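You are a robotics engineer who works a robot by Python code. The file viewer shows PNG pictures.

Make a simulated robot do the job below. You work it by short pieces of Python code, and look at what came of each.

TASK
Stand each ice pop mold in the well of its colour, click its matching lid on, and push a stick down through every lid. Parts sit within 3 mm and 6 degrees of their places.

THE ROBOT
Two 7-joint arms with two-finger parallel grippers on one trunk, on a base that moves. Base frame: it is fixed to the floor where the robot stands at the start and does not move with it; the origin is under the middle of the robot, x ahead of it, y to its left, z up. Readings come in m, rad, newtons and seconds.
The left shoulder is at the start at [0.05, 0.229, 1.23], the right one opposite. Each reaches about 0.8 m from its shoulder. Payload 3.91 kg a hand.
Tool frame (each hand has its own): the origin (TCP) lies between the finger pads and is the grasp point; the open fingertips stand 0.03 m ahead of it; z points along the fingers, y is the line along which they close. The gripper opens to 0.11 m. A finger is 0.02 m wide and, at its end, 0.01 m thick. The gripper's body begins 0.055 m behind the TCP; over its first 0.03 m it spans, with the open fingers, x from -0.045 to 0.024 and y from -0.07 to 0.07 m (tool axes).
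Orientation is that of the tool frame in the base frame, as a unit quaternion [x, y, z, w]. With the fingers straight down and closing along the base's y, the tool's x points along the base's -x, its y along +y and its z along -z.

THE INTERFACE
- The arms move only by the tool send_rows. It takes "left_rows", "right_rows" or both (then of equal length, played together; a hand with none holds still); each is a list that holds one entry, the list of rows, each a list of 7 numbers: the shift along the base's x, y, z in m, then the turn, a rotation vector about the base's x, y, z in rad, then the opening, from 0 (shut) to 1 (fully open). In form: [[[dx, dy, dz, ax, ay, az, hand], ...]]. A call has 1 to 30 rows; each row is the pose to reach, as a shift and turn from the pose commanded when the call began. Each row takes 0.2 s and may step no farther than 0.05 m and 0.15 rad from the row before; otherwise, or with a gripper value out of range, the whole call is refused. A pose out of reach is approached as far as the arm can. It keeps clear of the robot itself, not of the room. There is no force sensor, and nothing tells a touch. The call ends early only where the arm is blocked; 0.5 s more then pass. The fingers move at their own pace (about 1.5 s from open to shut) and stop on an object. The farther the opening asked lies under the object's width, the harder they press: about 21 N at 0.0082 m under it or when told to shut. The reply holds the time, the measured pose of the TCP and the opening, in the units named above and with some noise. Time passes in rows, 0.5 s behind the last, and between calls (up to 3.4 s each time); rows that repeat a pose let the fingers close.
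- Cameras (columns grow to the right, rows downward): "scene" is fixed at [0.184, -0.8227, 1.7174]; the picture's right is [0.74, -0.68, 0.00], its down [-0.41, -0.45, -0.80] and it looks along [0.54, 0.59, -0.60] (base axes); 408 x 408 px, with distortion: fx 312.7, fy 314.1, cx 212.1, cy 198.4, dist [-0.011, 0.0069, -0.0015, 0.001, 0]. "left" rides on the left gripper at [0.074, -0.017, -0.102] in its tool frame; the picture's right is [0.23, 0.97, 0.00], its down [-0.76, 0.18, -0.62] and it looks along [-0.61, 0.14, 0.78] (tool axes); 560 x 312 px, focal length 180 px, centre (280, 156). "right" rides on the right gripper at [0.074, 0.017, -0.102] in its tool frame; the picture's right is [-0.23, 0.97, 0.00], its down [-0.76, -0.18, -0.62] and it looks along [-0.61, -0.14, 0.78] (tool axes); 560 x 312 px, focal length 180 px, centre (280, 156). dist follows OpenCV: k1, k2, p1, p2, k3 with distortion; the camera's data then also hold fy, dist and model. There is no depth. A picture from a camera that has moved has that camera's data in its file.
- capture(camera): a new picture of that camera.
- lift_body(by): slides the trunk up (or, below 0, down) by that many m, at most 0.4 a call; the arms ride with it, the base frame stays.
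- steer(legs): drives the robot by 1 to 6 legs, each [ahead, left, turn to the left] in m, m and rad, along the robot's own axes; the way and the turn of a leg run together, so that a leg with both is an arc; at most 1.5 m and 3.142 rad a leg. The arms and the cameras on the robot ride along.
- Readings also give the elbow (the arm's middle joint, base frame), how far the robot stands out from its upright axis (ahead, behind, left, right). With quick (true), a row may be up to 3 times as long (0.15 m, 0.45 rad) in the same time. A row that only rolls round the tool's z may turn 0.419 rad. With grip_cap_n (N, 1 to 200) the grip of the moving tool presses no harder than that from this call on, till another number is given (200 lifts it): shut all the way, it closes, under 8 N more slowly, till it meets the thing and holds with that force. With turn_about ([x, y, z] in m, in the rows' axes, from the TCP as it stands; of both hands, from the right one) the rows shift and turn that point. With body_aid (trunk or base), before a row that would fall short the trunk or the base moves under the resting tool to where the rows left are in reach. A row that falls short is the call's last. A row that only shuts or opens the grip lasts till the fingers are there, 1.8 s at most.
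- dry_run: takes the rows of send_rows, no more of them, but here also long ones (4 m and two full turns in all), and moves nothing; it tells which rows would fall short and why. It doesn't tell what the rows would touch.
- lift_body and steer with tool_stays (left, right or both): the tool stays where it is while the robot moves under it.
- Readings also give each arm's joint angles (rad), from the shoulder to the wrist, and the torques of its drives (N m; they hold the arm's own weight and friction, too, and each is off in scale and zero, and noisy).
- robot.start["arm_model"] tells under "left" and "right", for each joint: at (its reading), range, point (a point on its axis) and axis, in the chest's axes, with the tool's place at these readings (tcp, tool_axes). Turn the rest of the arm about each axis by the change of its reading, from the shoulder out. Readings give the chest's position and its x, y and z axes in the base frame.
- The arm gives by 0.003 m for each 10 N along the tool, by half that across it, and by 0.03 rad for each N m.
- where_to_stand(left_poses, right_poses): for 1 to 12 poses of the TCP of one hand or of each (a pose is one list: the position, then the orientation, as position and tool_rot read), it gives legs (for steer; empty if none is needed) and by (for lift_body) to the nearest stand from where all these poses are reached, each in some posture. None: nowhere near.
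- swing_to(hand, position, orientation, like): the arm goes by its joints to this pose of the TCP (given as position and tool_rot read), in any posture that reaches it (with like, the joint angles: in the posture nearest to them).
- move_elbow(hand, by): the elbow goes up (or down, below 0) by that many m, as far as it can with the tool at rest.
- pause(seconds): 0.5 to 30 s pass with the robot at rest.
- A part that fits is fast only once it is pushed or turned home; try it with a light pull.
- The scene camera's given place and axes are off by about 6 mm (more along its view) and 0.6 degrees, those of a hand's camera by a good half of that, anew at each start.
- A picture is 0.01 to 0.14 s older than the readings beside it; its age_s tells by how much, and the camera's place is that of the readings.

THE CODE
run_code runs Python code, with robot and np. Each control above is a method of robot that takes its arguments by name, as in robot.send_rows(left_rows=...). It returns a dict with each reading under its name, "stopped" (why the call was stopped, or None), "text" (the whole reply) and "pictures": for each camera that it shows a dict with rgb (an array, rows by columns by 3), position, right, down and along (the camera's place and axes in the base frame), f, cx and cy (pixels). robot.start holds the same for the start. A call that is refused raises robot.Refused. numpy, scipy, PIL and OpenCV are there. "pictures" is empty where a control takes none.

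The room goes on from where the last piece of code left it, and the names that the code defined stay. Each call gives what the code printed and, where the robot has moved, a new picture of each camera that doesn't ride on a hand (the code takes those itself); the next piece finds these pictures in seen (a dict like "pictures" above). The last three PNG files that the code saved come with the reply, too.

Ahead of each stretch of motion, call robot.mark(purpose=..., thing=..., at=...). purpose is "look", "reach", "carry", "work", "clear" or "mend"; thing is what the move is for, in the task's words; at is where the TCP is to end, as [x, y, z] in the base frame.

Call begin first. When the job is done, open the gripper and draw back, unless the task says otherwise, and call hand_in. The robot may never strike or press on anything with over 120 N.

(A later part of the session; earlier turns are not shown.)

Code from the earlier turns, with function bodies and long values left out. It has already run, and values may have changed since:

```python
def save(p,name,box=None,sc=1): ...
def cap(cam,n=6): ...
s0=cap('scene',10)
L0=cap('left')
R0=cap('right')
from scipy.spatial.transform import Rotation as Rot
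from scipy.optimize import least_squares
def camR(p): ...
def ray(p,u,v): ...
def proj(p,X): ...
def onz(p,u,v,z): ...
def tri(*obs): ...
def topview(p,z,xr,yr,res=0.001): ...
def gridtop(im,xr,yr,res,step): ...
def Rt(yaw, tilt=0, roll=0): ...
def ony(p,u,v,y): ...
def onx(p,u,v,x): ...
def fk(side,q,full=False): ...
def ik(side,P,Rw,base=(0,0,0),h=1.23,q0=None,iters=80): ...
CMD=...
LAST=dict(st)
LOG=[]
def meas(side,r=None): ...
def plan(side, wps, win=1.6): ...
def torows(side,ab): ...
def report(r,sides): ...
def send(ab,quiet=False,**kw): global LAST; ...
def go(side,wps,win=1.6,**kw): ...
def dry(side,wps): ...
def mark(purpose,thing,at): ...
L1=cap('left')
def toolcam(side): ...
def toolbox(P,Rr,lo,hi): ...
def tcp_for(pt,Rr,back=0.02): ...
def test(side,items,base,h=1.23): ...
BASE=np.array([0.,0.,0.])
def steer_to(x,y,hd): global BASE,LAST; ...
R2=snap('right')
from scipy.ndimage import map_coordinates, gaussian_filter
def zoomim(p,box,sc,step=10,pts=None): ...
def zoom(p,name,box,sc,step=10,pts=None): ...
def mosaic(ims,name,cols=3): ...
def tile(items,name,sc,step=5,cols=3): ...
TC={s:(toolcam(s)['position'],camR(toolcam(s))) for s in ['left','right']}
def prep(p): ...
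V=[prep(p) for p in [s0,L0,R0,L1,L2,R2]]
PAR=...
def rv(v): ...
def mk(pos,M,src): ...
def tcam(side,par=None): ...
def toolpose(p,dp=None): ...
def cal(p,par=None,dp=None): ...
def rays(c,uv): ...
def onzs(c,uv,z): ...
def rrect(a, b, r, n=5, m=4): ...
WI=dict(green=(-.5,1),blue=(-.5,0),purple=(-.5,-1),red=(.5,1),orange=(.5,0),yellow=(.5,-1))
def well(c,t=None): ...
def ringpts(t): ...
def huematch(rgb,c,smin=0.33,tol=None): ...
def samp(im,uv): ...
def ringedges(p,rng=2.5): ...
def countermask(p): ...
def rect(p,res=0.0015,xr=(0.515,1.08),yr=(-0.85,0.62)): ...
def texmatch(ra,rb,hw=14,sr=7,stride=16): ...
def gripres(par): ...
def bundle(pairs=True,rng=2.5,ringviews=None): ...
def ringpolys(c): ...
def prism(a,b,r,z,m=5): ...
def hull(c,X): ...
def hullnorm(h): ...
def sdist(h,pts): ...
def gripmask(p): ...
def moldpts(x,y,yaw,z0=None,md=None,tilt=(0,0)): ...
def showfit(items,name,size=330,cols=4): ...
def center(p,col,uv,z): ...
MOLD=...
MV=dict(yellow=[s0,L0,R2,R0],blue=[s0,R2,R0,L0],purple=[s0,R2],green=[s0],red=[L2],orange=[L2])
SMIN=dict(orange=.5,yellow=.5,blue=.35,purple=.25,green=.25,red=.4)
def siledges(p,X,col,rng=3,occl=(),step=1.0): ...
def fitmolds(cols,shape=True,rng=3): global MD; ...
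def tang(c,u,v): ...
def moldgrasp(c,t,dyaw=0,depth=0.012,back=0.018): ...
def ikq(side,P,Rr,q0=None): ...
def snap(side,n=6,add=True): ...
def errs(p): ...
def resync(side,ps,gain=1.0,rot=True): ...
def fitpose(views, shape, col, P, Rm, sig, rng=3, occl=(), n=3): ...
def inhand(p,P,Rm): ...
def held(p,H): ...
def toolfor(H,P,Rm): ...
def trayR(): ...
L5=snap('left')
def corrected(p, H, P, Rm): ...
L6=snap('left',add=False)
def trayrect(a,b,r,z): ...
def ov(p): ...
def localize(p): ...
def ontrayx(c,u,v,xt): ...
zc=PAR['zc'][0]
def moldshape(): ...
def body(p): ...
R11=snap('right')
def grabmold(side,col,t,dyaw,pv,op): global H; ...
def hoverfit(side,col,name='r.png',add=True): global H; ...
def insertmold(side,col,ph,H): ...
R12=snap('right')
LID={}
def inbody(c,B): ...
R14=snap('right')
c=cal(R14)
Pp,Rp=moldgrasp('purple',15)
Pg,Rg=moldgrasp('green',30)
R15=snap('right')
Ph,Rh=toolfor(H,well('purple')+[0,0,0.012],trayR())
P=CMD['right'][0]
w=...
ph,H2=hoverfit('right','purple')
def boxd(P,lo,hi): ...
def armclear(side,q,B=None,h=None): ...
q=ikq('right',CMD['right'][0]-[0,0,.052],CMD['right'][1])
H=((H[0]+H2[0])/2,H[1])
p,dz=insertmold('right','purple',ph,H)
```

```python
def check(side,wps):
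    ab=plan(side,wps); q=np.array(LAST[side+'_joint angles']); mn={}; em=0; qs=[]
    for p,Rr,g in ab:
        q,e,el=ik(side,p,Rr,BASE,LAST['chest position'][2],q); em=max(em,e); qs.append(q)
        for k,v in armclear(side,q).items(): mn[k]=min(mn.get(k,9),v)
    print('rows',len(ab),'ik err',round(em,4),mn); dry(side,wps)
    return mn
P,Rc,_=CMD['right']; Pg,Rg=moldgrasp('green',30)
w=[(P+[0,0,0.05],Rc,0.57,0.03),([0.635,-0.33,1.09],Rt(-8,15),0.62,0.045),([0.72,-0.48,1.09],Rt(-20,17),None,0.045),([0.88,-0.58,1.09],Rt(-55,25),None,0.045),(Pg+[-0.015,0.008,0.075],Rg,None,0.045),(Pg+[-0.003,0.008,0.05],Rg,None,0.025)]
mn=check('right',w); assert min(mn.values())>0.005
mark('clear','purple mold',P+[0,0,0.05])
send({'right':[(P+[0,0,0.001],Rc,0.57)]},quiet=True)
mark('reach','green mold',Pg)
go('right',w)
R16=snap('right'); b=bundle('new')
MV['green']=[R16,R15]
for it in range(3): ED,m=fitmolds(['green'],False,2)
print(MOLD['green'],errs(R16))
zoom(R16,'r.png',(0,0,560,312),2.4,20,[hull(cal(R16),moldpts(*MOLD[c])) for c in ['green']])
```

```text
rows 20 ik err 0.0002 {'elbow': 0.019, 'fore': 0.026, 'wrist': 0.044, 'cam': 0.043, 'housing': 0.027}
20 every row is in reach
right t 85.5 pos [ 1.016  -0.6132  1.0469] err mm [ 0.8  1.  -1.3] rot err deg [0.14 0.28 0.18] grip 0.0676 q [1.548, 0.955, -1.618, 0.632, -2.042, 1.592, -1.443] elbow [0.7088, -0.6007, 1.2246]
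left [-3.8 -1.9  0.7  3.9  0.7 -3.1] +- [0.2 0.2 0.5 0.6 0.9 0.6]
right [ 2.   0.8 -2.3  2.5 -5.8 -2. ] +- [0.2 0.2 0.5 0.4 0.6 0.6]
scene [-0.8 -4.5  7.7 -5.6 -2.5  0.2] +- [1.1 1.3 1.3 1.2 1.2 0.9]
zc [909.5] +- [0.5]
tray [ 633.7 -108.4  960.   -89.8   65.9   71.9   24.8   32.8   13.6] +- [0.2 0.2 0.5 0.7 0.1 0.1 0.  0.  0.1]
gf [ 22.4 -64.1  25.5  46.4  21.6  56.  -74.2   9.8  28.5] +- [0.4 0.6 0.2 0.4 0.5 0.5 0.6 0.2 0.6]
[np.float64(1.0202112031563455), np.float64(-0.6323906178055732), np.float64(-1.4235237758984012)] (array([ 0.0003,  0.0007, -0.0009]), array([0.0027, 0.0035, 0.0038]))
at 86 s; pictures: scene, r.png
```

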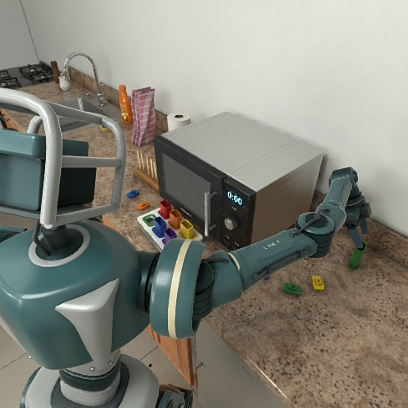

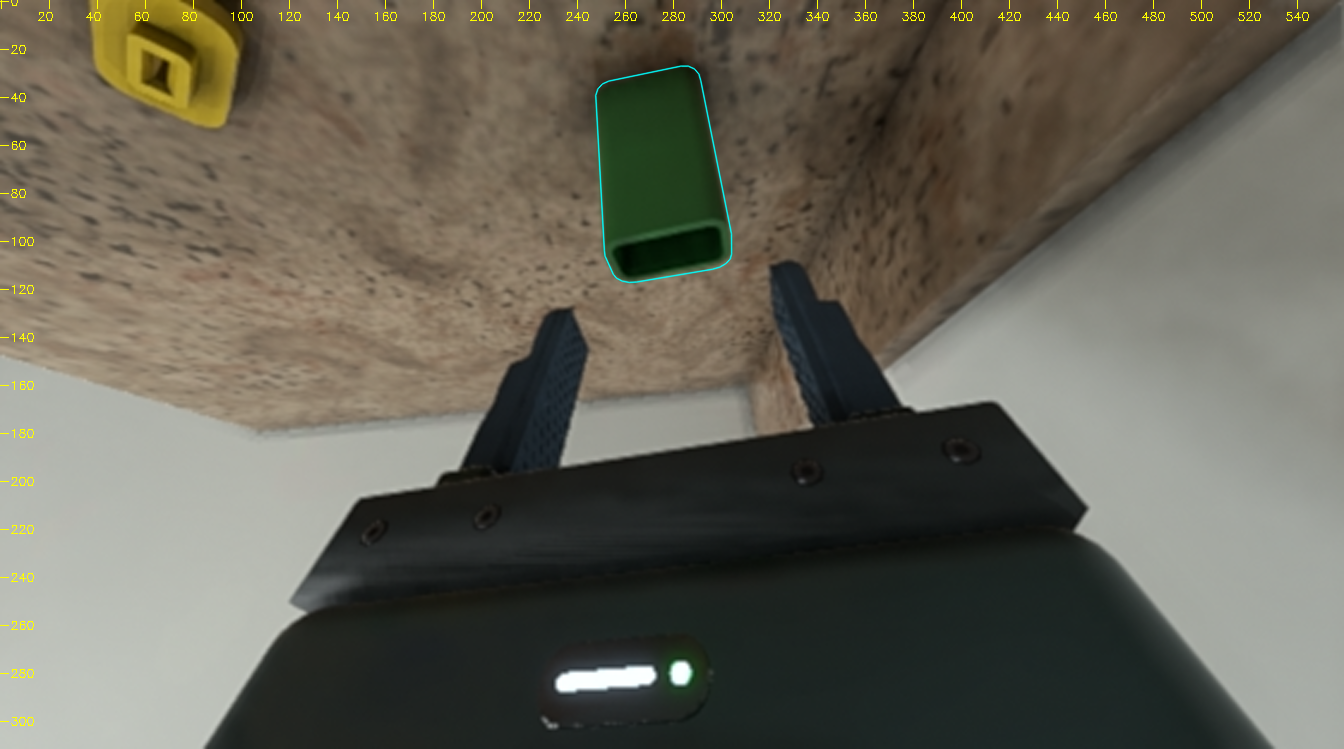

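```python
Pg,Rg=moldgrasp('green',30,1); dry('right',[(Pg,Rg,None)])
pg,X=grabmold('right','green',30,1,R16,0.58)
assert 0.044<LAST['right_grip_width']<0.051
Ph,Rh=toolfor(H,well('green')+[0,0,0.012],trayR()); P=CMD['right'][0]
w=[(P+[-0.003,0.0,0.02],None,None,0.025),([0.97,-0.61,1.06],Rt(-72,30),None,0.045),([0.86,-0.565,1.085],Rt(-50,26),None,0.045),([0.72,-0.48,1.10],Rt(-20,20),None,0.045),([0.64,-0.33,1.115],Rt(-8,22),None,0.045),([0.603,-0.19,1.118],Rh,None,0.045),(Ph+[0,-0.008,0.056],Rh,None,0.045),(Ph,Rh,None,0.025)]
mn=check('right',w); assert min(mn.values())>0.005
mark('carry','green mold',Ph-[0,0,0.05])
go('right',w)
ph,H2=hoverfit('right','green'); print(armclear('right',LAST['right_joint angles']))
```

```text
3 every row is in reach
right t 88.0 pos [ 1.0167 -0.6232  1.0001] err mm [-1.8  0.8  1.4] rot err deg [ 0.12  0.36 -0.29] grip 0.048 q [1.44, 0.88, -1.607, 0.456, -2.004, 1.494, -1.445] elbow [0.7093, -0.5817, 1.2054]
  fit d(mm) [ 1.34 -0.75 -0.94] deg [ 0.02 -0.03  2.91] n [181] med px 0.13
in hand [0.0356 0.0002 0.0832]
rows 24 ik err 0.0002 {'elbow': 0.027, 'fore': 0.063, 'wrist': 0.05, 'cam': 0.044, 'housing': 0.028}
24 every row is in reach
right t 93.3 pos [ 0.598  -0.0306  1.0622] err mm [0.9 1.6 0.3] rot err deg [ 0.09  0.34 -0.24] grip 0.048 q [1.749, -0.138, -1.826, 1.225, -1.744, 1.649, -1.012] elbow [0.6016, -0.2956, 1.2808]
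  localize n 66 dp [-0.49  0.16  0.2   0.01  0.    0.19] rms px 0.15
  fit d(mm) [-0.2  -0.08  0.14] deg [ 0.03 -0.14 -0.03] n [141] med px 0.21
bottom - well [ 0.1  1.5 12.2] [ 0.1  0.2 -0.2]
{'elbow': 0.079, 'fore': 0.111, 'wrist': 0.153, 'cam': 0.246, 'housing': 0.137}
at 93 s; pictures: scene, r.png
```

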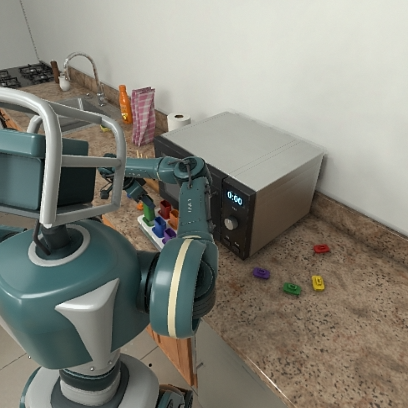

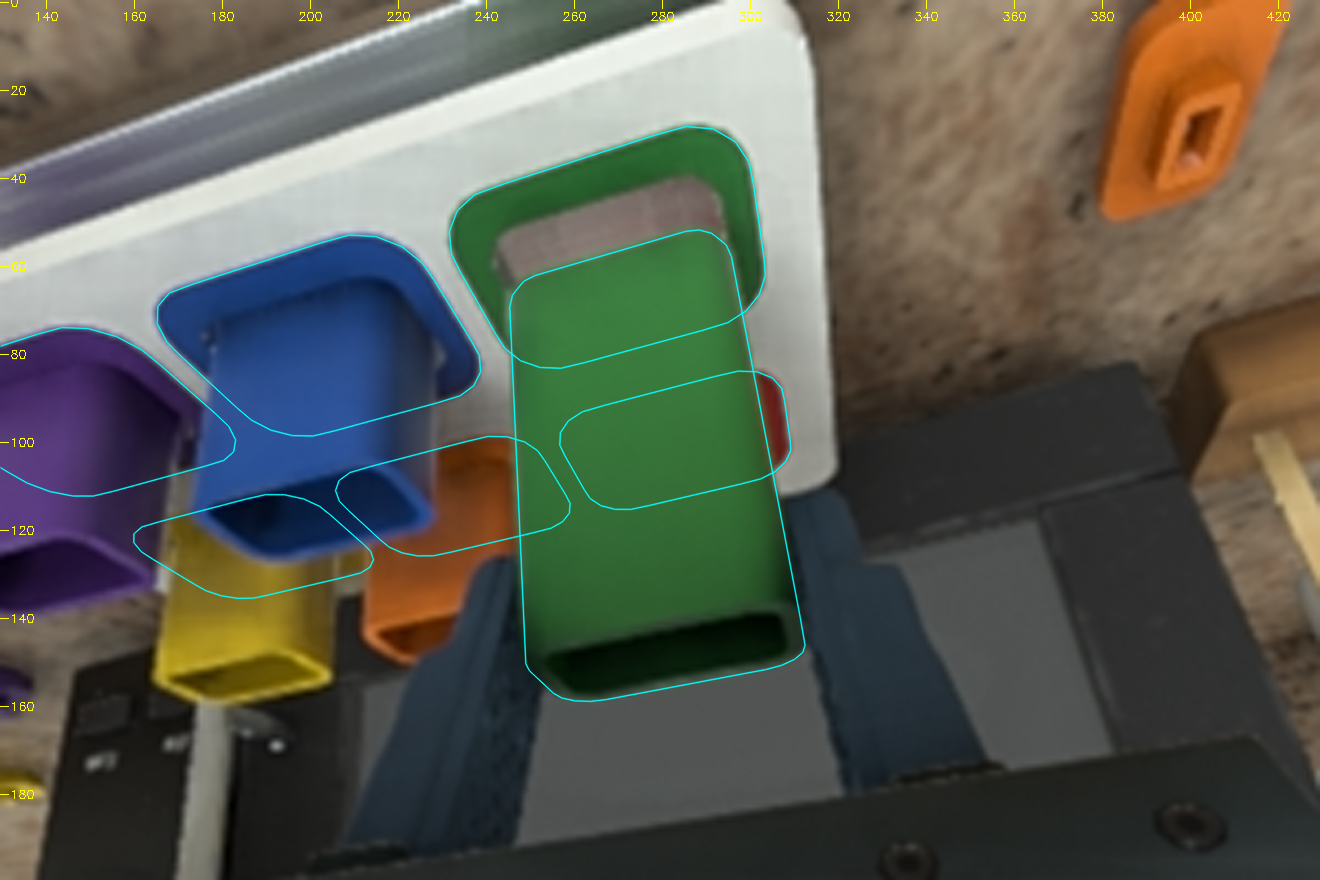

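```python
def corrected(p,H,P,Rm,gain=0.6):
    Pt,Rt_=toolfor(H,P,Rm); e,r_=errs(p); return Pt-e*gain,Rot.from_rotvec(-r_*gain)*Rt_
H=((H[0]+H2[0])/2,H[1]); R17=ph
p,dz=insertmold('right','green',ph,H); V.append(p); R18=p
tile([(R18,(370,10,470,100)),(R17,(360,0,450,70)),(R16,(25,0,115,70)),(R15,(110,35,190,100)),(L5,(375,25,460,100)),(L6,(395,50,500,130))],'t.png',5,10,3)
```

```text
right t 94.9 pos [ 0.5973 -0.0321  1.0116] err mm [0.7 0.9 1.3] rot err deg [ 0.05 -0.17 -0.13] grip 0.048 q [1.665, -0.155, -1.894, 1.215, -1.801, 1.585, -0.972] elbow [0.6018, -0.2886, 1.2515]
  localize n 59 dp [ 0.05  0.2  -0.16 -0.37  0.04  0.5 ] rms px 0.13
bottom - well [  1.2  -0.1 -38.9]
at 95 s; pictures: scene, r.png, t.png
```

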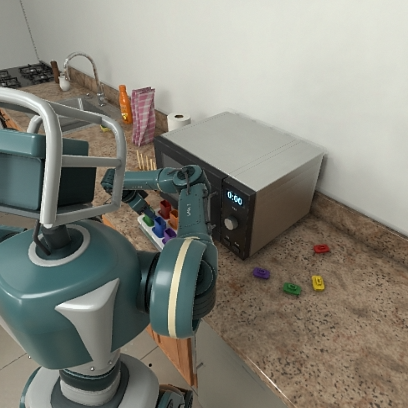

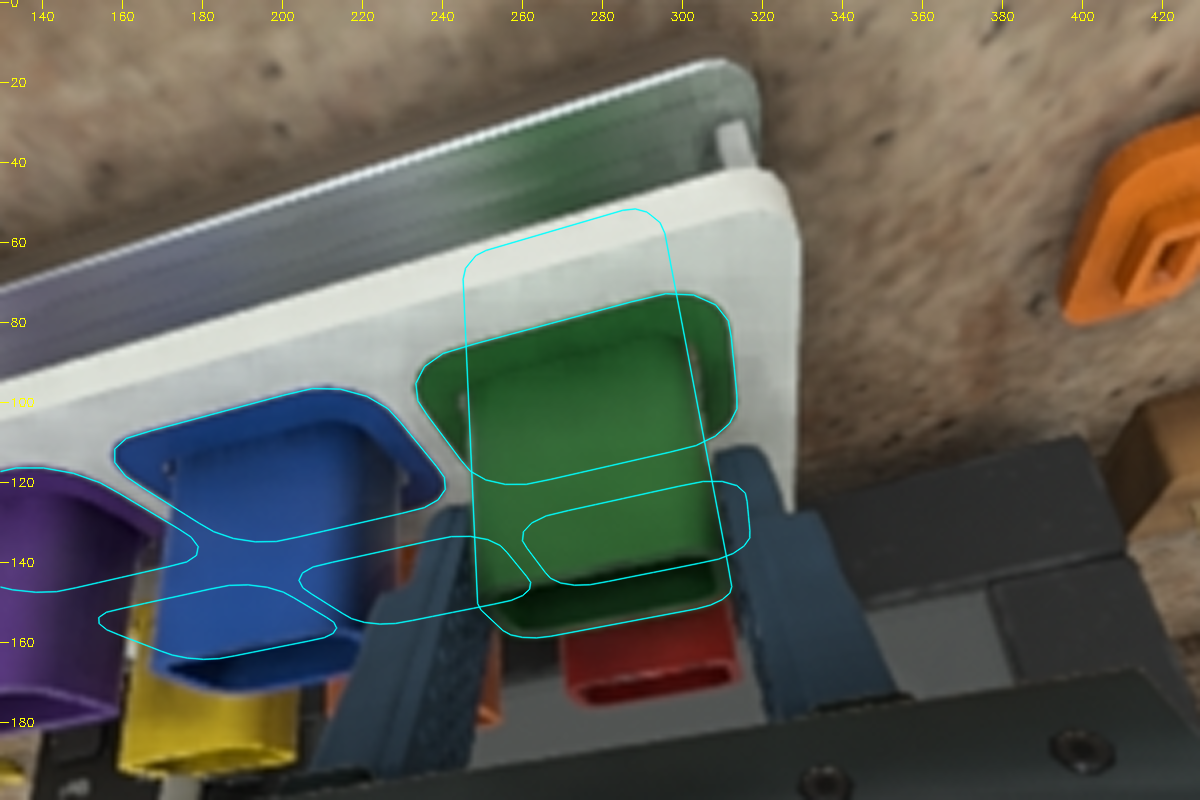

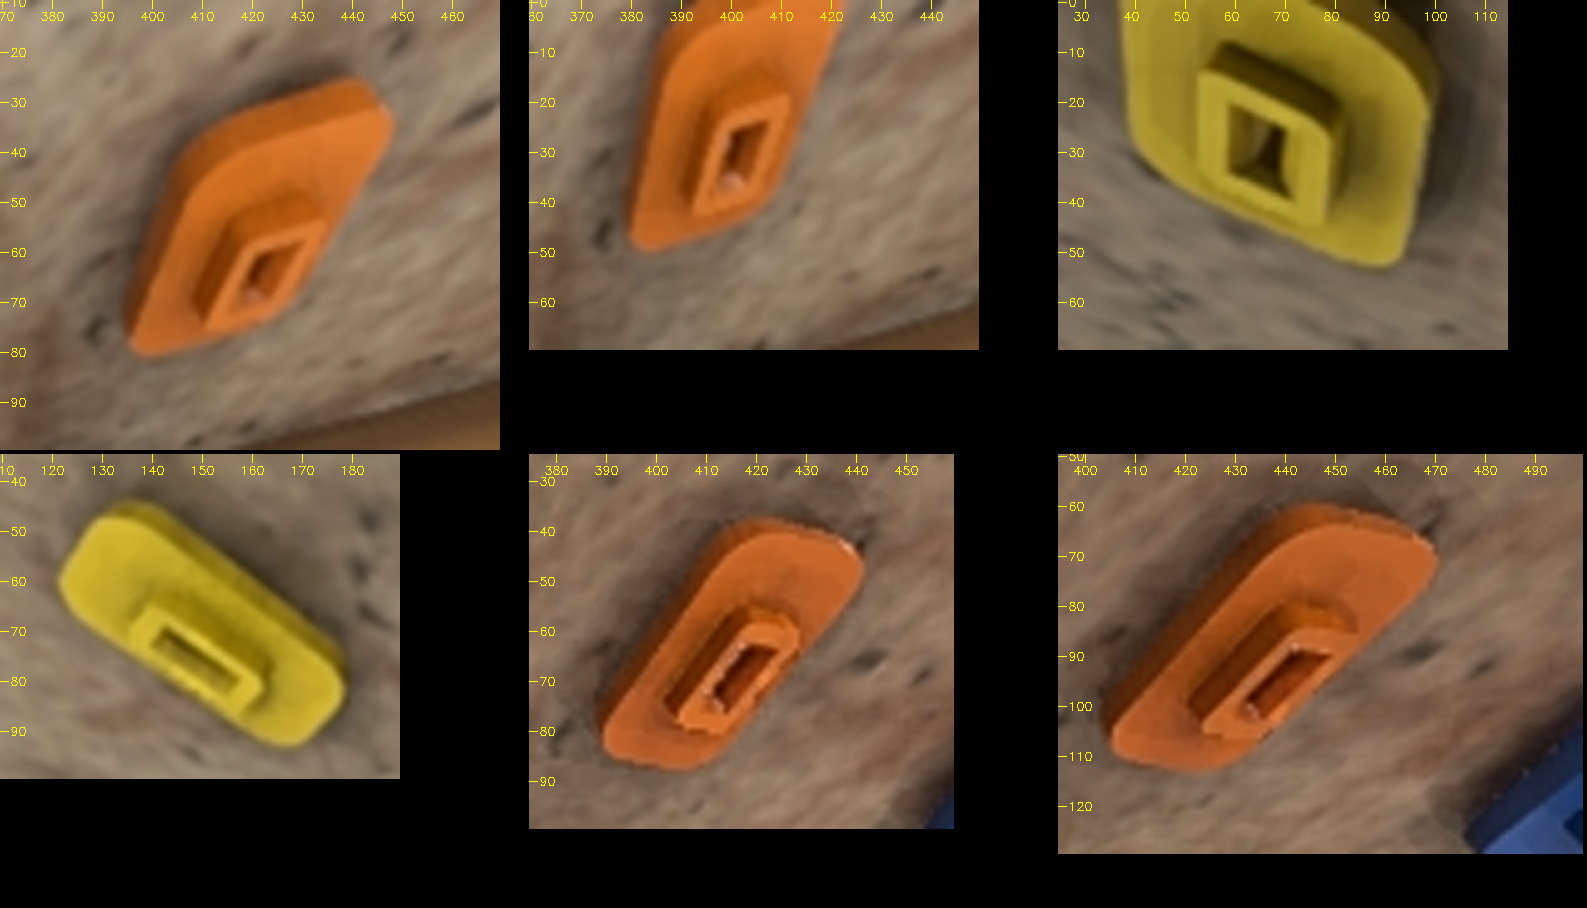

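```python
b=bundle('new')
LD=np.array([0.015,0.025,0.008,0.004,0.010])  # a,b,r,z0,z1
def lidshape(ld=None):
    ld=LD if ld is None else ld
    return np.vstack([prism(ld[0],ld[1],ld[2],ld[3]),prism(ld[0],ld[1],ld[2],ld[4])])
def place(S,x,y,yaw,z=None): return S@rv([0,0,yaw]).T+[x,y,PAR['zc'][0] if z is None else z]
zc=PAR['zc'][0]
LID['orange'][:2]=onz(cal(L5),415,62,zc+.008)[:2]; LID['yellow'][:2]=onz(cal(R15),150,69,zc+.008)[:2]
LID['green'][:2]=onz(cal(R14),206,73,zc+.008)[:2]; LID['purple'][:2]=onz(cal(R14),273,68.5,zc+.008)[:2]; LID['blue'][:2]=onz(cal(L1),272.7,69.5,zc+.008)[:2]
LV=dict(orange=[L5,L6,R17,R18,L1],yellow=[R15,R16,R14],green=[R14,R11,R2],purple=[R14,R11,R12],blue=[L1,L0,R0,s0],red=[s0])
SMIN['orange']=0.55
def fitlids(cols,shape=False,rng=3):
    global LD
    ED={(c,i):siledges(p,place(lidshape(),*LID[c]),c,rng) for c in cols for i,p in enumerate(LV[c])}
    C={(c,i):cal(p) for c in cols for i,p in enumerate(LV[c])}
    def f(x):
        ld=x[:5] if shape else LD; out=[(x[:5]-LD)/0.02]; S=lidshape(ld)
        for k,c in enumerate(cols):
            X=place(S,*x[5+3*k:8+3*k])
            for i,p in enumerate(LV[c]):
                if len(ED[c,i]): out.append(sdist(hull(C[c,i],X),ED[c,i]))
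        return np.concatenate(out)
    r=least_squares(f,np.r_[LD,np.concatenate([LID[c] for c in cols])],loss='cauchy',f_scale=0.4,x_scale=np.r_[[.001]*5,[.001,.001,.05]*len(cols)])
    if shape: LD=r.x[:5]
    for k,c in enumerate(cols): LID[c]=list(r.x[5+3*k:8+3*k])
    return ED,np.median(np.abs(r.fun))
for it in range(4): ED,m=fitlids(['orange','yellow','green','purple'],it>0,4 if it<3 else 2)
print(LD*1000,m)
for it in range(3): ED2,m=fitlids(['blue','red'],False,2)
ED.update(ED2)
for c in LID: print(c,np.round(LID[c][:2],4),round(np.degrees(LID[c][2]),1))
showfit([(p,[place(lidshape(),*LID[c])],ED[c,i]) for c in LV for i,p in enumerate(LV[c])],'t.png',280,5)
X=tri((cal(L6),440,96.5),(cal(R18),422,64),(cal(L5),416,69.5),(cal(R17),402.5,30.5)); print('slot centre',X)
X=tri((cal(R15),149,76),(cal(R16),65.5,30)); print('slot centre',X)
```

```text
left [-3.8 -1.9  0.7  3.9  0.8 -3.1] +- [0.2 0.2 0.5 0.6 0.9 0.6]
right [ 2.   0.8 -2.3  2.4 -6.  -2.3] +- [0.2 0.1 0.5 0.4 0.6 0.6]
scene [-0.8 -4.5  7.7 -5.6 -2.5  0.3] +- [1.1 1.3 1.3 1.2 1.2 0.9]
zc [909.5] +- [0.5]
tray [ 633.7 -108.4  960.   -89.7   65.9   71.9   24.7   32.7   13.5] +- [0.2 0.2 0.5 0.7 0.1 0.1 0.  0.  0.1]
gf [ 22.3 -64.1  25.5  46.5  21.5  56.1 -74.1   9.8  28.5] +- [0.4 0.6 0.2 0.3 0.5 0.5 0.5 0.2 0.6]
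[15.7406 25.8811  9.1365  6.2472 14.2445] 0.14924712350832742
purple [ 0.7495 -0.4506] 25.6
green [ 0.7728 -0.554 ] 26.8
yellow [ 0.8514 -0.5958] -46.7
red [ 0.9898 -0.5216] 61.7
blue [0.6679 0.2057] 98.0
orange [0.6554 0.1039] 88.3
slot centre (array([0.6553, 0.1046, 0.9312]), array([0.0011, 0.0008, 0.0005, 0.0002]))
slot centre (array([ 0.8513, -0.5959,  0.9311]), array([0.0001, 0.0001]))
at 95 s; pictures: t.png
```

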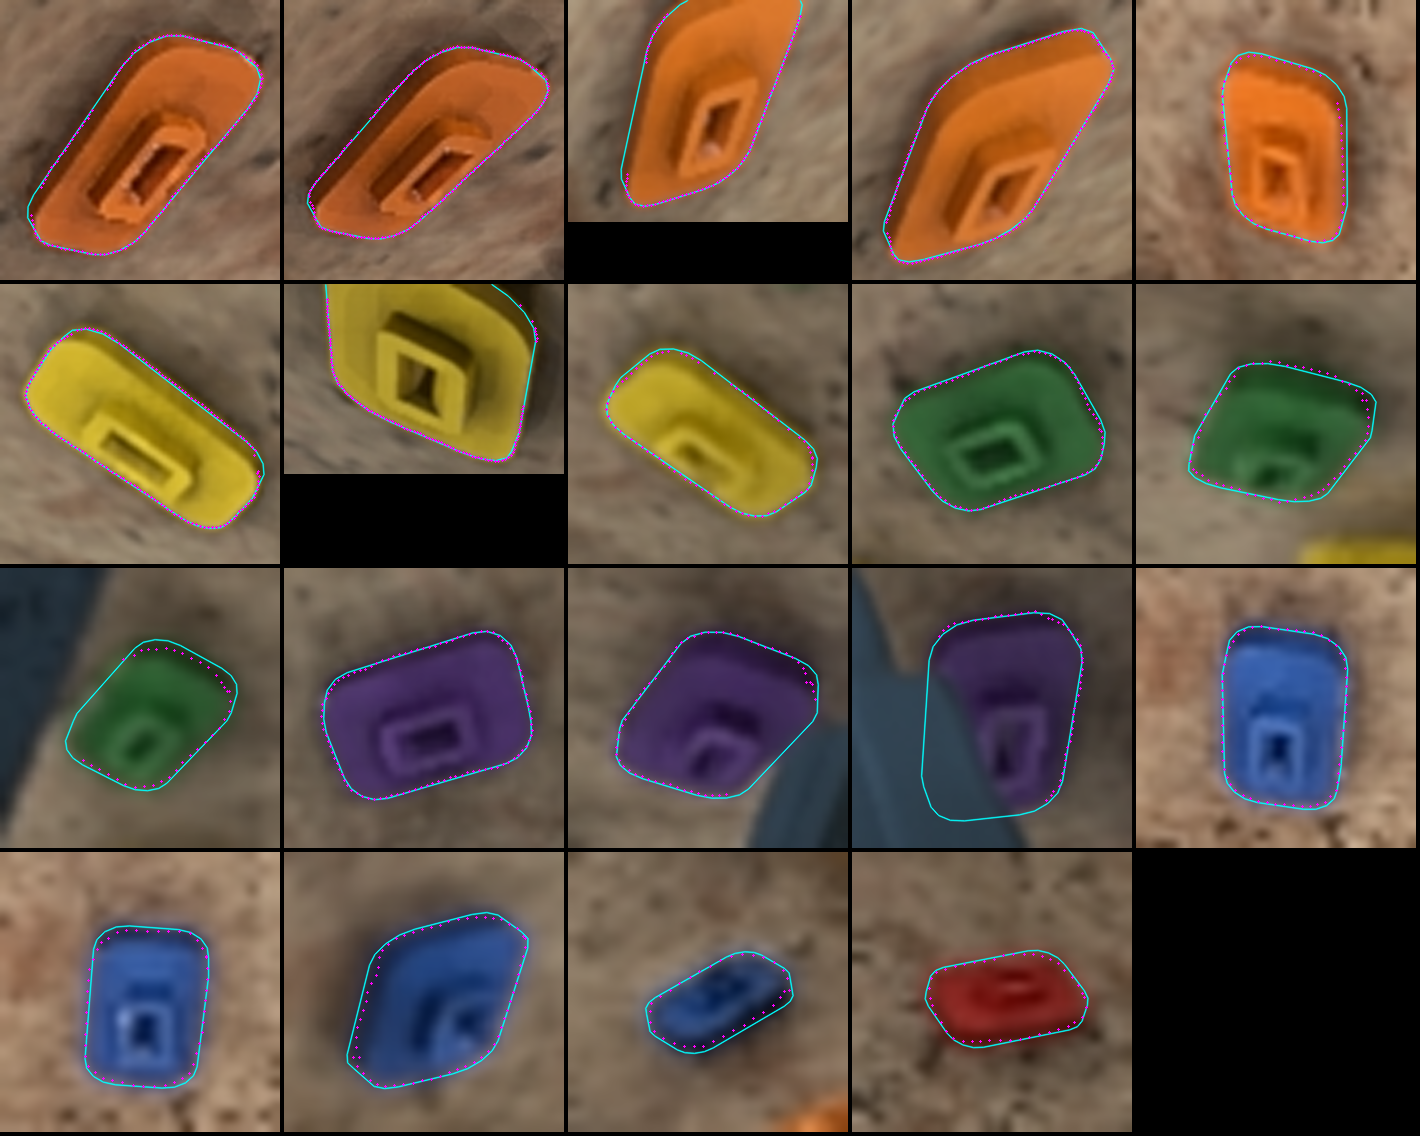

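```python
LD=np.array([0.0158,0.0259,0.009,0.0062,0.0142])
def lidgrasp(c,t,dyaw=0,tipz=None):
    x,y,yaw=LID[c]; Rr=Rt(np.degrees(yaw)+dyaw,t)
    tipz=0.003+0.01*abs(np.sin(np.radians(t))) if tipz is None else tipz
    zt=0.03-(0.0102-tipz)/np.cos(np.radians(t))   # tool z at the plate's middle
    return tcp_for([x,y,PAR['zc'][0]+0.0102],Rr,zt),Rr
P,Rc,_=CMD['right']; Pl,Rl=lidgrasp('purple',15); print(Pl)
w=[(P+[0,0,0.055],Rc,0.57,0.03),([0.61,-0.2,1.075],Rt(-5,22),0.64,0.045),([0.65,-0.37,1.06],Rt(8,15),None,0.045),([0.705,-0.465,1.02],Rl,None,0.045),(Pl+[-0.006,-0.003,0.04],Rl,None,0.025)]
mn=check('right',w+[(Pl,Rl,None)]); assert min(mn.values())>0.005
mark('clear','green mold',P+[0,0,0.055])
send({'right':[(P+[0,0,0.001],Rc,0.57)]},quiet=True)
mark('reach','purple lid',Pl)
go('right',w)
def lookatlid(c,side='right'):
    p=snap(side); b=bundle_quiet()
    LV[c]=[p]
    for it in range(3): ED,m=fitlids([c],False,4 if it<2 else 2)
    print(c,np.round(LID[c][:2],4),round(np.degrees(LID[c][2]),1),m,errs(p))
    zoom(p,'r.png',(100,0,460,200),3.6,20,[hull(cal(p),place(lidshape(),*LID[c]))]); return p
import io,contextlib
def bundle_quiet():
    with contextlib.redirect_stdout(io.StringIO()): return bundle('new',ringviews=[V[-1]])
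pv=lookatlid('purple')
```

```text
[ 0.7436 -0.4535  0.9441]
rows 17 ik err 0.0002 {'elbow': 0.044, 'fore': 0.062, 'wrist': 0.042, 'cam': 0.126, 'housing': 0.028}
17 every row is in reach
right t 99.1 pos [ 0.738  -0.4564  0.9831] err mm [ 0.4  0.1 -1. ] rot err deg [-0.33 -0.15  0.07] grip 0.0701 q [1.705, 1.557, -1.95, 2.241, -1.944, 1.227, -2.171] elbow [0.6123, -0.7603, 1.228]
purple [ 0.7488 -0.4507] 25.3 0.11739308898679283 (array([ 0.0006,  0.0001, -0.0006]), array([-0.0042, -0.002 ,  0.0005]))
at 99 s; pictures: scene, r.png
```

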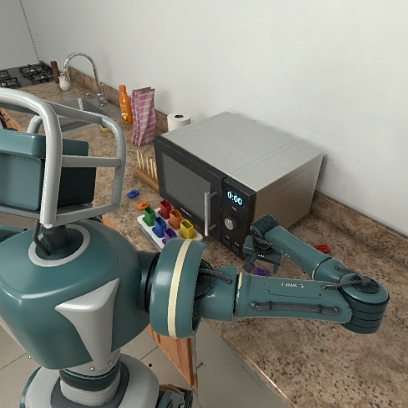

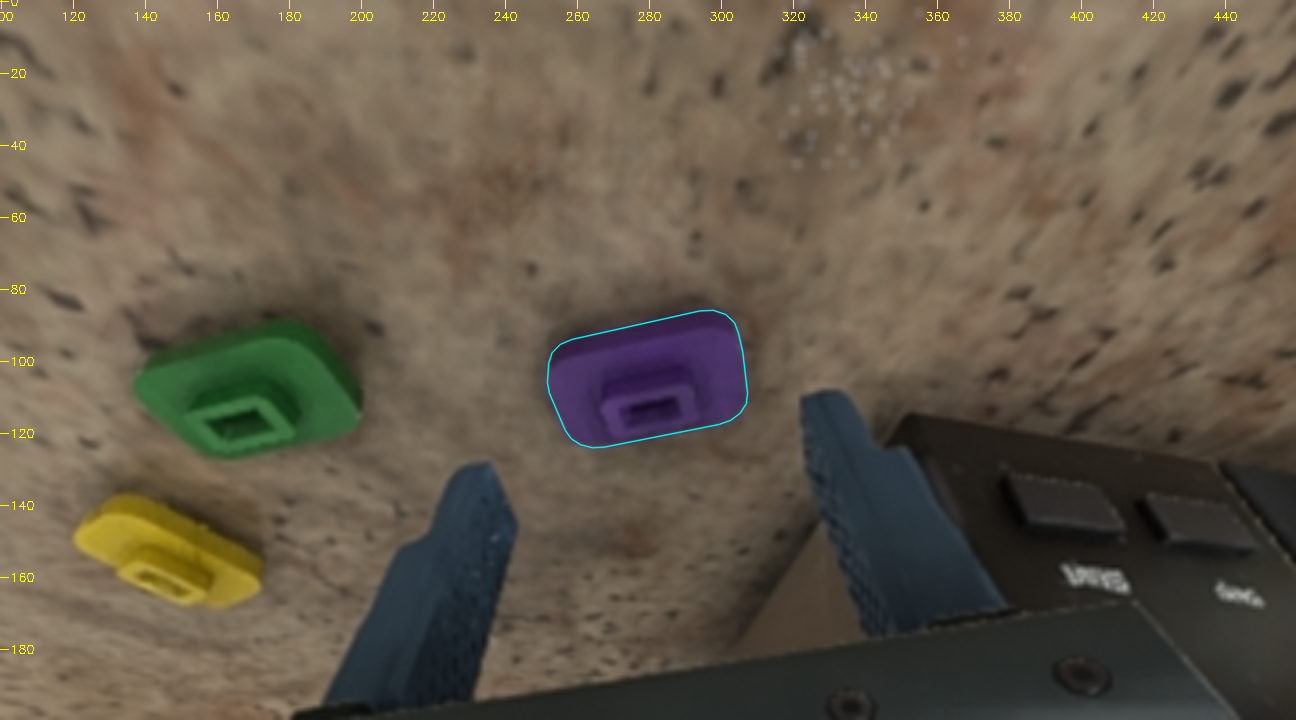

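```python
ZT=1.007
def grablid(c,t,pv,dyaw=0,op=0.6,side='right'):
    global H
    P,Rr=lidgrasp(c,t,dyaw); e,r_=errs(pv); P=P-e*0.5
    go(side,[(P,Rr,op,0.018)],quiet=True)
    send({side:[(P,Rr,0.0)]})
    p=snap(side,add=False); x,y,yaw=LID[c]
    Pm,Rm,ED,X=fitpose([p],lidshape(),c,np.array([x,y,PAR['zc'][0]]),rv([0,0,yaw]),[.0015,.0015,.0003,.003,.003,.05])
    H=inhand(p,Pm,Rm); print('in hand',H[0]); zoom(p,'g.png',(210,70,350,180),6,10,[hull(cal(p),X)]); return p
def lidR(Rm,yaw=None):
    R_=trayR() if yaw is None else rv([0,0,yaw])
    return R_
def moldtop():
    return np.vstack([prism(.014,.024,.008,0),prism(.014,.024,.008,-0.046)])
MW={c:[well(c)+[0,0,ZT-PAR['tray'][2]],trayR()] for c in WI}
pg=grablid('purple',15,pv)
assert 0.048<LAST['right_grip_width']<0.055
def lidhover(c,h=0.019): 
    best=None
    for k in (0,np.pi):
        Ph,Rh=toolfor(H,MW[c][0]+[0,0,h],MW[c][1]@rv([0,0,k])); d=(Rh*WANT.inv()).magnitude()
        if best is None or d<best[0]: best=(d,Ph,Rh,k)
    return best[1:]
WANT=Rt(-5,15); Ph,Rh,FL=lidhover('purple'); P=CMD['right'][0]
w=[(P+[-0.003,-0.002,0.025],None,None,0.03),([0.695,-0.455,1.02],Rt(15,15),None,0.045),([0.645,-0.36,1.06],Rt(3,15),None,0.045),(Ph+[0.002,-0.03,0.01],Rh,None,0.045),(Ph,Rh,None,0.02)]
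mn=check('right',w); assert min(mn.values())>0.005
mark('carry','purple lid',Ph-[0,0,0.025])
go('right',w)
ph=snap('right'); localize(ph); Pm,Rm=held(ph,H)
zoom(ph,'r.png',(200,30,400,190),6,10,[hull(cal(ph),lidshape()@Rm.T+Pm),proj(cal(ph),prism(.014,.024,.008,0)@MW['purple'][1].T+MW['purple'][0])])
```

```text
right t 101.3 pos [ 0.7424 -0.4538  0.9452] err mm [-0.2 -0.3  0.7] rot err deg [-0.42  0.07 -0.14] grip 0.0514 q [1.614, 1.496, -1.997, 2.182, -2.032, 1.119, -2.112] elbow [0.6258, -0.7492, 1.2243]
  fit d(mm) [-0.21  1.09  0.19] deg [ 0.   -0.08  0.09] n [115] med px 0.13
in hand [0.0034 0.0003 0.035 ]
rows 12 ik err 0.0002 {'elbow': 0.033, 'fore': 0.063, 'wrist': 0.044, 'cam': 0.128, 'housing': 0.029}
12 every row is in reach
right t 104.2 pos [ 0.5904 -0.176   1.0586] err mm [ 1.5  0.6 -2.1] rot err deg [0.2  0.19 0.06] grip 0.0514 q [1.805, 0.372, -1.775, 1.908, -1.595, 1.555, -0.873] elbow [0.6913, -0.428, 1.2913]
  localize n 71 dp [-0.56  0.38 -0.09 -0.05  0.01  0.08] rms px 0.25
at 104 s; pictures: scene, g.png, r.png
```

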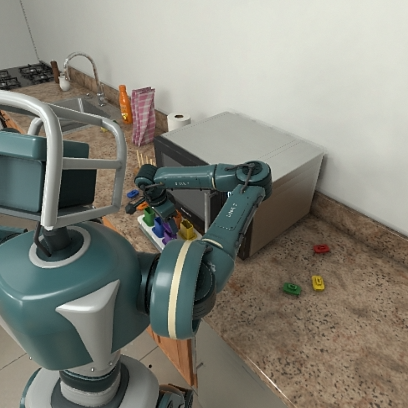

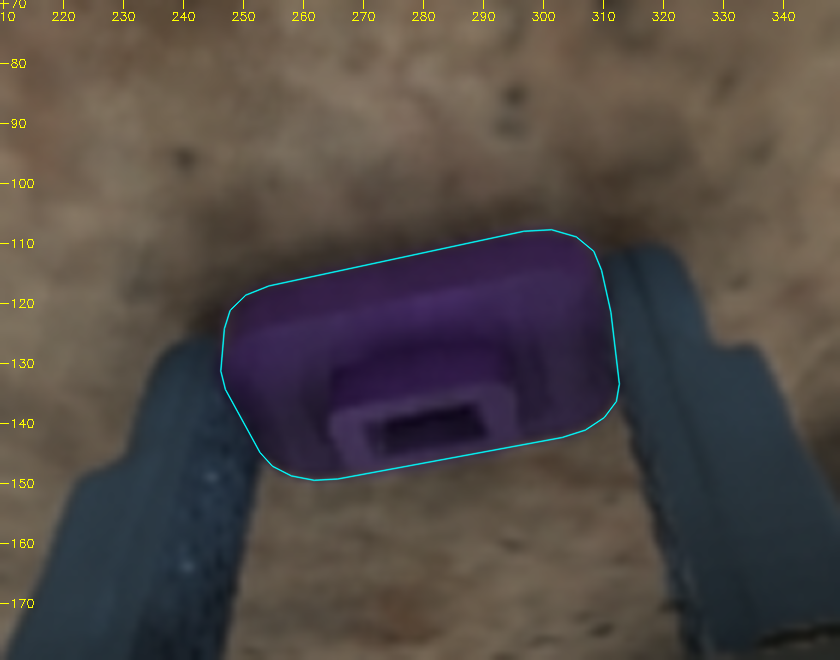

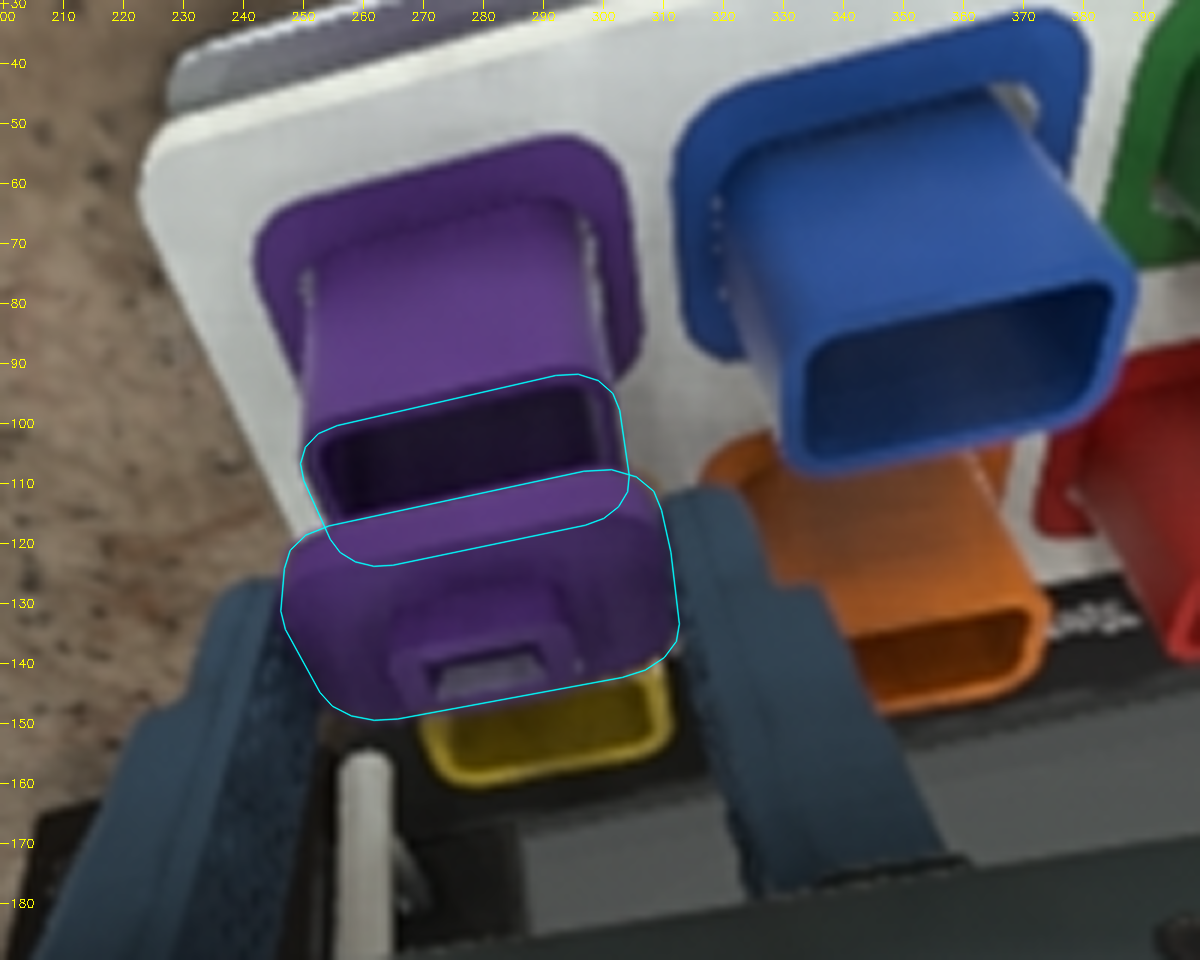

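```python
RI_=np.array([0.0112,0.0212,0.005,1.007])
def rimedges(p,c,pose,rng=2.5,occl=(),ri=None):
    ri=RI_ if ri is None else ri; cam=cal(p); P2,N2=rrect(*ri[:3],n=8,m=3); Z=rv([0,0,pose[2]])
    X=np.c_[P2,np.zeros(len(P2))]@Z.T+[pose[0],pose[1],ri[3]]; N=np.c_[N2,np.zeros(len(N2))]@Z.T
    if ((X-cam['position'])@cam['along']).min()<0.03 or cam['position'][2]<ri[3]+0.04: return np.zeros((0,5))
    uv=proj(cam,X); tn=proj(cam,X+1e-4*np.cross(N,[0,0,1]))-uv; n=np.c_[tn[:,1],-tn[:,0]]; n/=np.linalg.norm(n,axis=1)[:,None]
    sc=((proj(cam,X+1e-3*N)-uv)*n).sum(1); n*=np.sign(sc)[:,None]; H_,W_=p['rgb'].shape[:2]; gm=gripmask(p); oh=[hull(cam,o) for o in occl]; out=[]
    s=np.arange(-rng-1.5,rng+1.51,0.25); im=p['rgb'].astype(float)
    for i in range(len(X)):
        if not(4<uv[i,0]<W_-5 and 4<uv[i,1]<H_-5) or abs(sc[i])<0.3 or gm[int(uv[i,1]),int(uv[i,0])] or any(sdist(o,uv[i][None])[0]<2.5 for o in oh): continue
        pr=samp(im,uv[i]+s[:,None]*n[i]); w=pr.max(1); g=gaussian_filter(np.gradient(w),1.5)
        cand=[a for a in range(6,len(s)-6) if g[a]>=g[a-1] and g[a]>g[a+1] and g[a]>1.5 and huematch(pr[a+3][None],c,0.25)[0] and huematch(pr[a-4][None],c,0.25,30)[0]]
        if not cand: continue
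        a=max(cand,key=lambda a:g[a]/(w[a]+10)); out.append((i,*(uv[i]+(s[a]+.125*(g[a-1]-g[a+1])/(g[a-1]-2*g[a]+g[a+1]))*n[i]),*n[i]))
    return np.array(out).reshape(-1,5)
def rimX(pose,ri):
    P2,_=rrect(*ri[:3],n=8,m=3); return np.c_[P2,np.zeros(len(P2))]@rv([0,0,pose[2]]).T+[pose[0],pose[1],ri[3]]
RP={c:np.r_[well(c)[:2],PAR['tray'][3]] for c in WI}
def rimfit(vs,shape=False,n=2):
    global RI_
    cols=list(vs)
    for it in range(n):
        E={(c,i):rimedges(p,c,RP[c],2.5 if it==0 else 2,p.get('occl',())) for c in cols for i,p in enumerate(vs[c])}; C={(c,i):cal(p) for c in cols for i,p in enumerate(vs[c])}
        def f(x):
            ri=x[:4] if shape else RI_; out=[(x[:4]-RI_)/0.01]
            for k,c in enumerate(cols):
                po=x[4+3*k:7+3*k]; X=rimX(po,ri); out.append((po-np.r_[well(c)[:2],PAR['tray'][3]])/[.004,.004,.06])
                for i,p in enumerate(vs[c]):
                    e=E[c,i]
                    if len(e): out.append(((proj(C[c,i],X[e[:,0].astype(int)])-e[:,1:3])*e[:,3:5]).sum(1))
            return np.concatenate(out)
        r=least_squares(f,np.r_[RI_,np.concatenate([RP[c] for c in cols])],loss='cauchy',f_scale=0.4,x_scale=np.r_[[.001]*4,[.001,.001,.03]*len(cols)])
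        if shape: RI_=r.x[:4]
        for k,c in enumerate(cols): RP[c]=r.x[4+3*k:7+3*k]
    for c in cols:
        MW[c]=[np.r_[RP[c][:2],ZT],rv([0,0,RP[c][2]])]
        print(' ',c,'off well mm',np.round((MW[c][0]-well(c))@trayR()*1000,1)[:2],'yaw',round(np.degrees(RP[c][2]-PAR['tray'][3]),1),[len(E[c,i]) for i in range(len(vs[c]))])
    return E
b=bundle_quiet()
Pm,Rm=held(ph,H); ph['occl']=[lidshape()@Rm.T+Pm]; R19=ph
idx={id(p):i for i,p in enumerate(V)}; print([(i,p['side'],np.round(p['P0'],2)) for i,p in enumerate(V) if i>11])
```

```text
[(12, 'right', array([ 0.66, -0.31,  1.05])), (13, 'right', array([ 0.65, -0.18,  1.06])), (14, 'right', array([ 0.65, -0.18,  1.01])), (15, 'right', array([ 0.63, -0.41,  1.05])), (16, 'right', array([ 0.6 , -0.1 ,  1.06])), (17, 'right', array([ 0.6 , -0.11,  1.01])), (18, 'right', array([ 0.7 , -0.46,  1.12])), (19, 'right', array([ 0.83, -0.46,  1.05])), (20, 'right', array([ 0.59, -0.18,  1.06])), (21, 'right', array([ 0.59, -0.18,  1.01])), (22, 'right', array([ 1.02, -0.61,  1.05])), (23, 'right', array([ 0.6 , -0.03,  1.06])), (24, 'right', array([ 0.6 , -0.03,  1.01])), (25, 'right', array([ 0.74, -0.46,  0.98])), (26, 'right', array([ 0.59, -0.18,  1.06]))]
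at 104 s; pictures: none, as the robot has not moved
```

```python
VS=dict(red=[V[13],V[16],V[17],V[20],V[26]],orange=[V[13],V[14],V[16],V[17],V[18],V[26]],yellow=[V[16],V[18],V[26]],blue=[V[20],V[21],V[23],V[26]],purple=[V[23],V[26]],green=[V[26]])
E=rimfit(VS,True,3); print(RI_*1000)
Pm,Rm=held(ph,H); print('lid - mouth',np.round((Pm-MW['purple'][0])@trayR()*1000,1),np.degrees(Rot.from_matrix(Rm@MW['purple'][1].T).as_rotvec()))
zoom(ph,'r.png',(230,30,480,190),5,10,[proj(cal(ph),rimX(RP[c],RI_)) for c in RP])
```

```text
red off well mm [-1.  -1.2] yaw 0.4 [44, 19, 19, 44, 44]
  orange off well mm [-1.2 -0.6] yaw 0.2 [44, 44, 44, 44, 30, 23]
  yellow off well mm [-1.   0.9] yaw 0.4 [44, 44, 32]
  blue off well mm [ 1.  -0.8] yaw -0.4 [44, 44, 44, 44]
  purple off well mm [-1.3 -0.2] yaw 0.3 [44, 25]
  green off well mm [-1.   0.3] yaw 0.1 [44]
[  10.6518   20.685     5.1108 1006.709 ]
lid - mouth [ 2.1  1.  16.6] [ 0.1076  0.2019 -0.2521]
at 104 s; pictures: r.png
```

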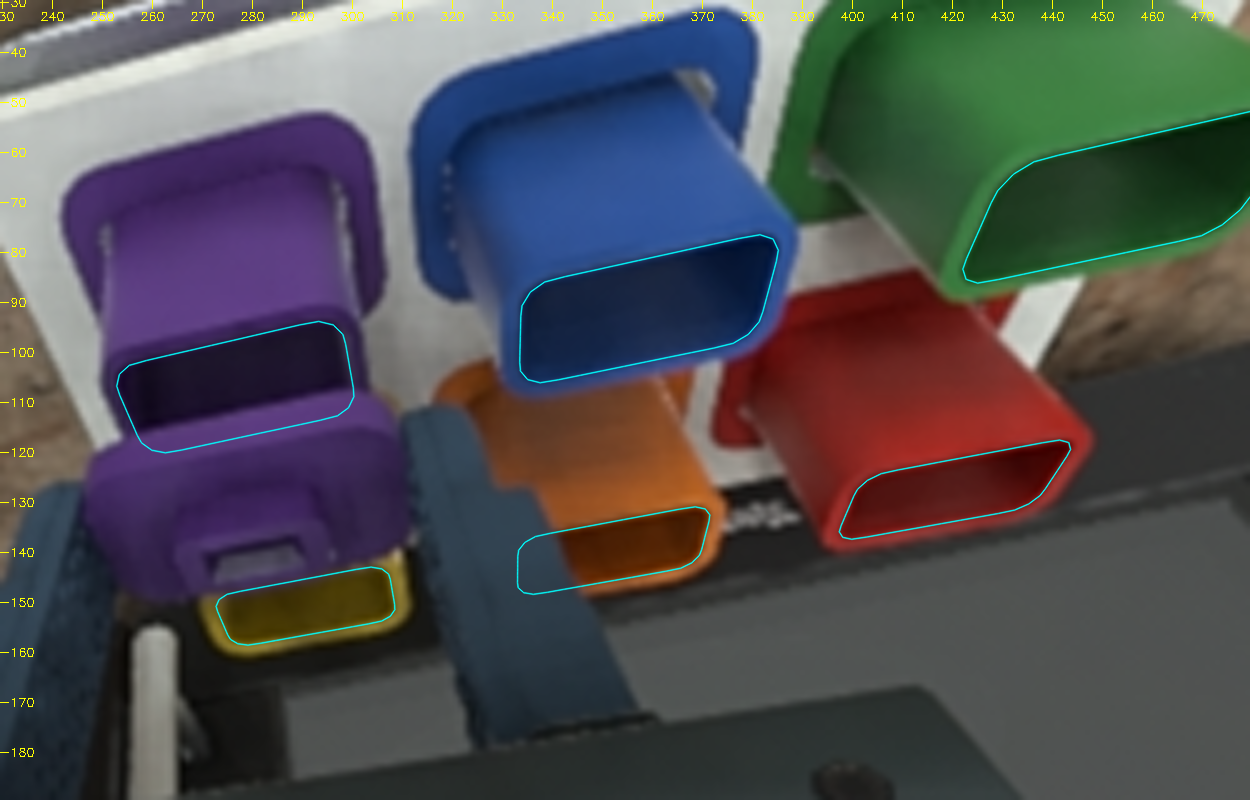

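```python
ZT=1.0068
def lidoff(p,c,H):
    Pm,Rm=held(p,H); d=(Pm-MW[c][0])@trayR()*1000; a=np.degrees(Rot.from_matrix(trayR().T@Rm@rv([0,0,FL]).T@MW[c][1].T@trayR()).as_rotvec())
    print('lid - mouth mm',np.round(d,1),'deg',np.round(a,1)); return d,a
def lidshow(p,c,name='r.png'):
    Pm,Rm=held(p,H); zoom(p,name,(220,50,350,170),7,10,[hull(cal(p),lidshape()@Rm.T+Pm),proj(cal(p),prism(.014,.024,.008,0)@MW[c][1].T+MW[c][0])])
P1,R1=corrected(ph,H,MW['purple'][0]+[0,0,0.002],MW['purple'][1]@rv([0,0,FL]),0.5)
go('right',[(P1,R1,None,0.008)],win=1.0)
p1=snap('right',add=False); localize(p1); d,a=lidoff(p1,'purple',H); lidshow(p1,'purple')
```

```text
right t 105.2 pos [ 0.5873 -0.1772  1.0447] err mm [ 0.2 -0.1 -0.2] rot err deg [ 0.26  0.41 -0.23] grip 0.0514 q [1.78, 0.368, -1.792, 1.916, -1.623, 1.538, -0.855] elbow [0.6912, -0.4234, 1.2869]
  localize n 60 dp [-0.01  0.17 -0.05 -0.16  0.04  0.19] rms px 0.2
lid - mouth mm [0.1 0.  2.6] deg [ 0.2  0.2 -0.3]
at 105 s; pictures: scene, r.png
```

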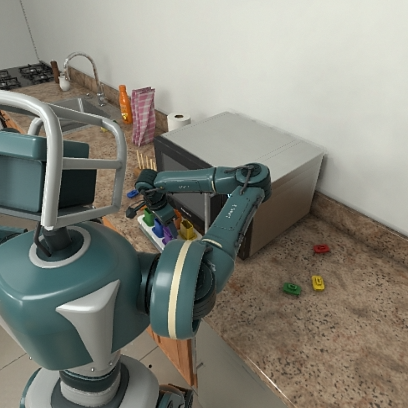

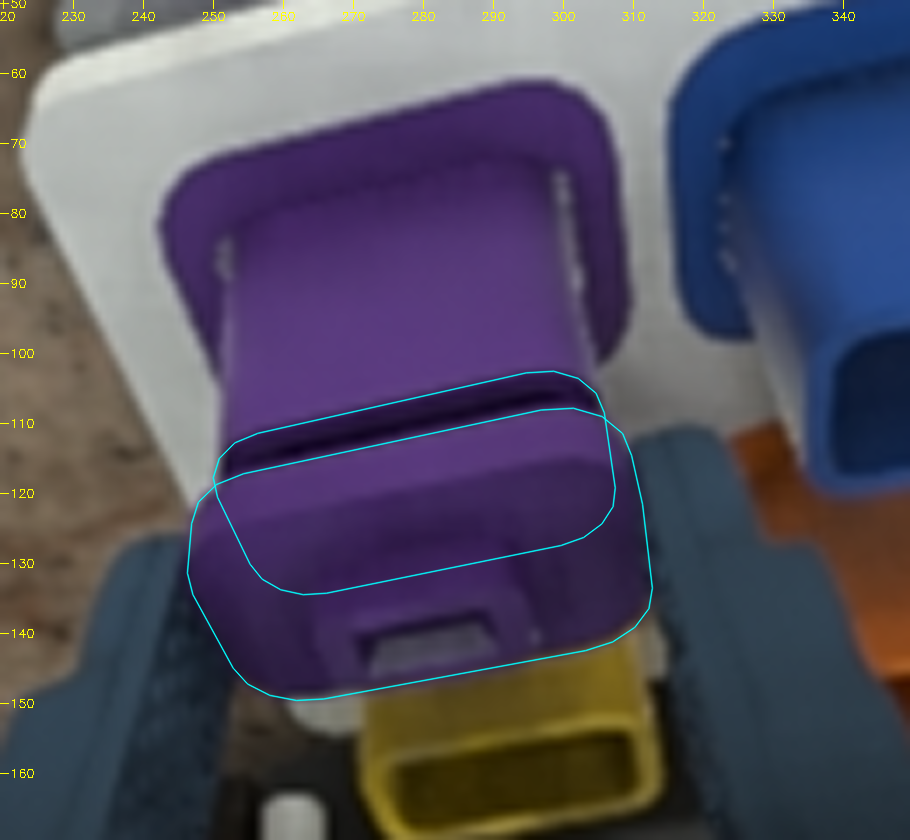

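```python
mark('work','purple lid',P1-[0,0,0.0085])
P2=P1-[0,0,0.002+0.0062+0.0065]
go('right',[(P2,R1,None,0.005)],win=1.0)
p2=snap('right',add=False); localize(p2); d,a=lidoff(p2,'purple',H); lidshow(p2,'purple'); print(LAST['right_joint torques'],LOG[-2]['right_joint torques'])
```

```text
right t 106.3 pos [ 0.5858 -0.1774  1.035 ] err mm [-1.3 -0.3  4.8] rot err deg [ 0.24  0.07 -0.23] grip 0.0514 q [1.765, 0.363, -1.806, 1.916, -1.649, 1.525, -0.845] elbow [0.6896, -0.4244, 1.2803]
  localize n 57 dp [ 1.22  0.27  0.96  0.11 -0.08 -0.11] rms px 0.16
lid - mouth mm [-0.   0.2 -6.4] deg [ 0.2 -0.1 -0.3]
[12.46, -1.16, 3.06, -0.6, 0.33, -0.24, -0.09] [16.93, -0.89, 7.53, -1.15, -0.19, 0.07, -0.16]
at 106 s; pictures: scene, r.png
```

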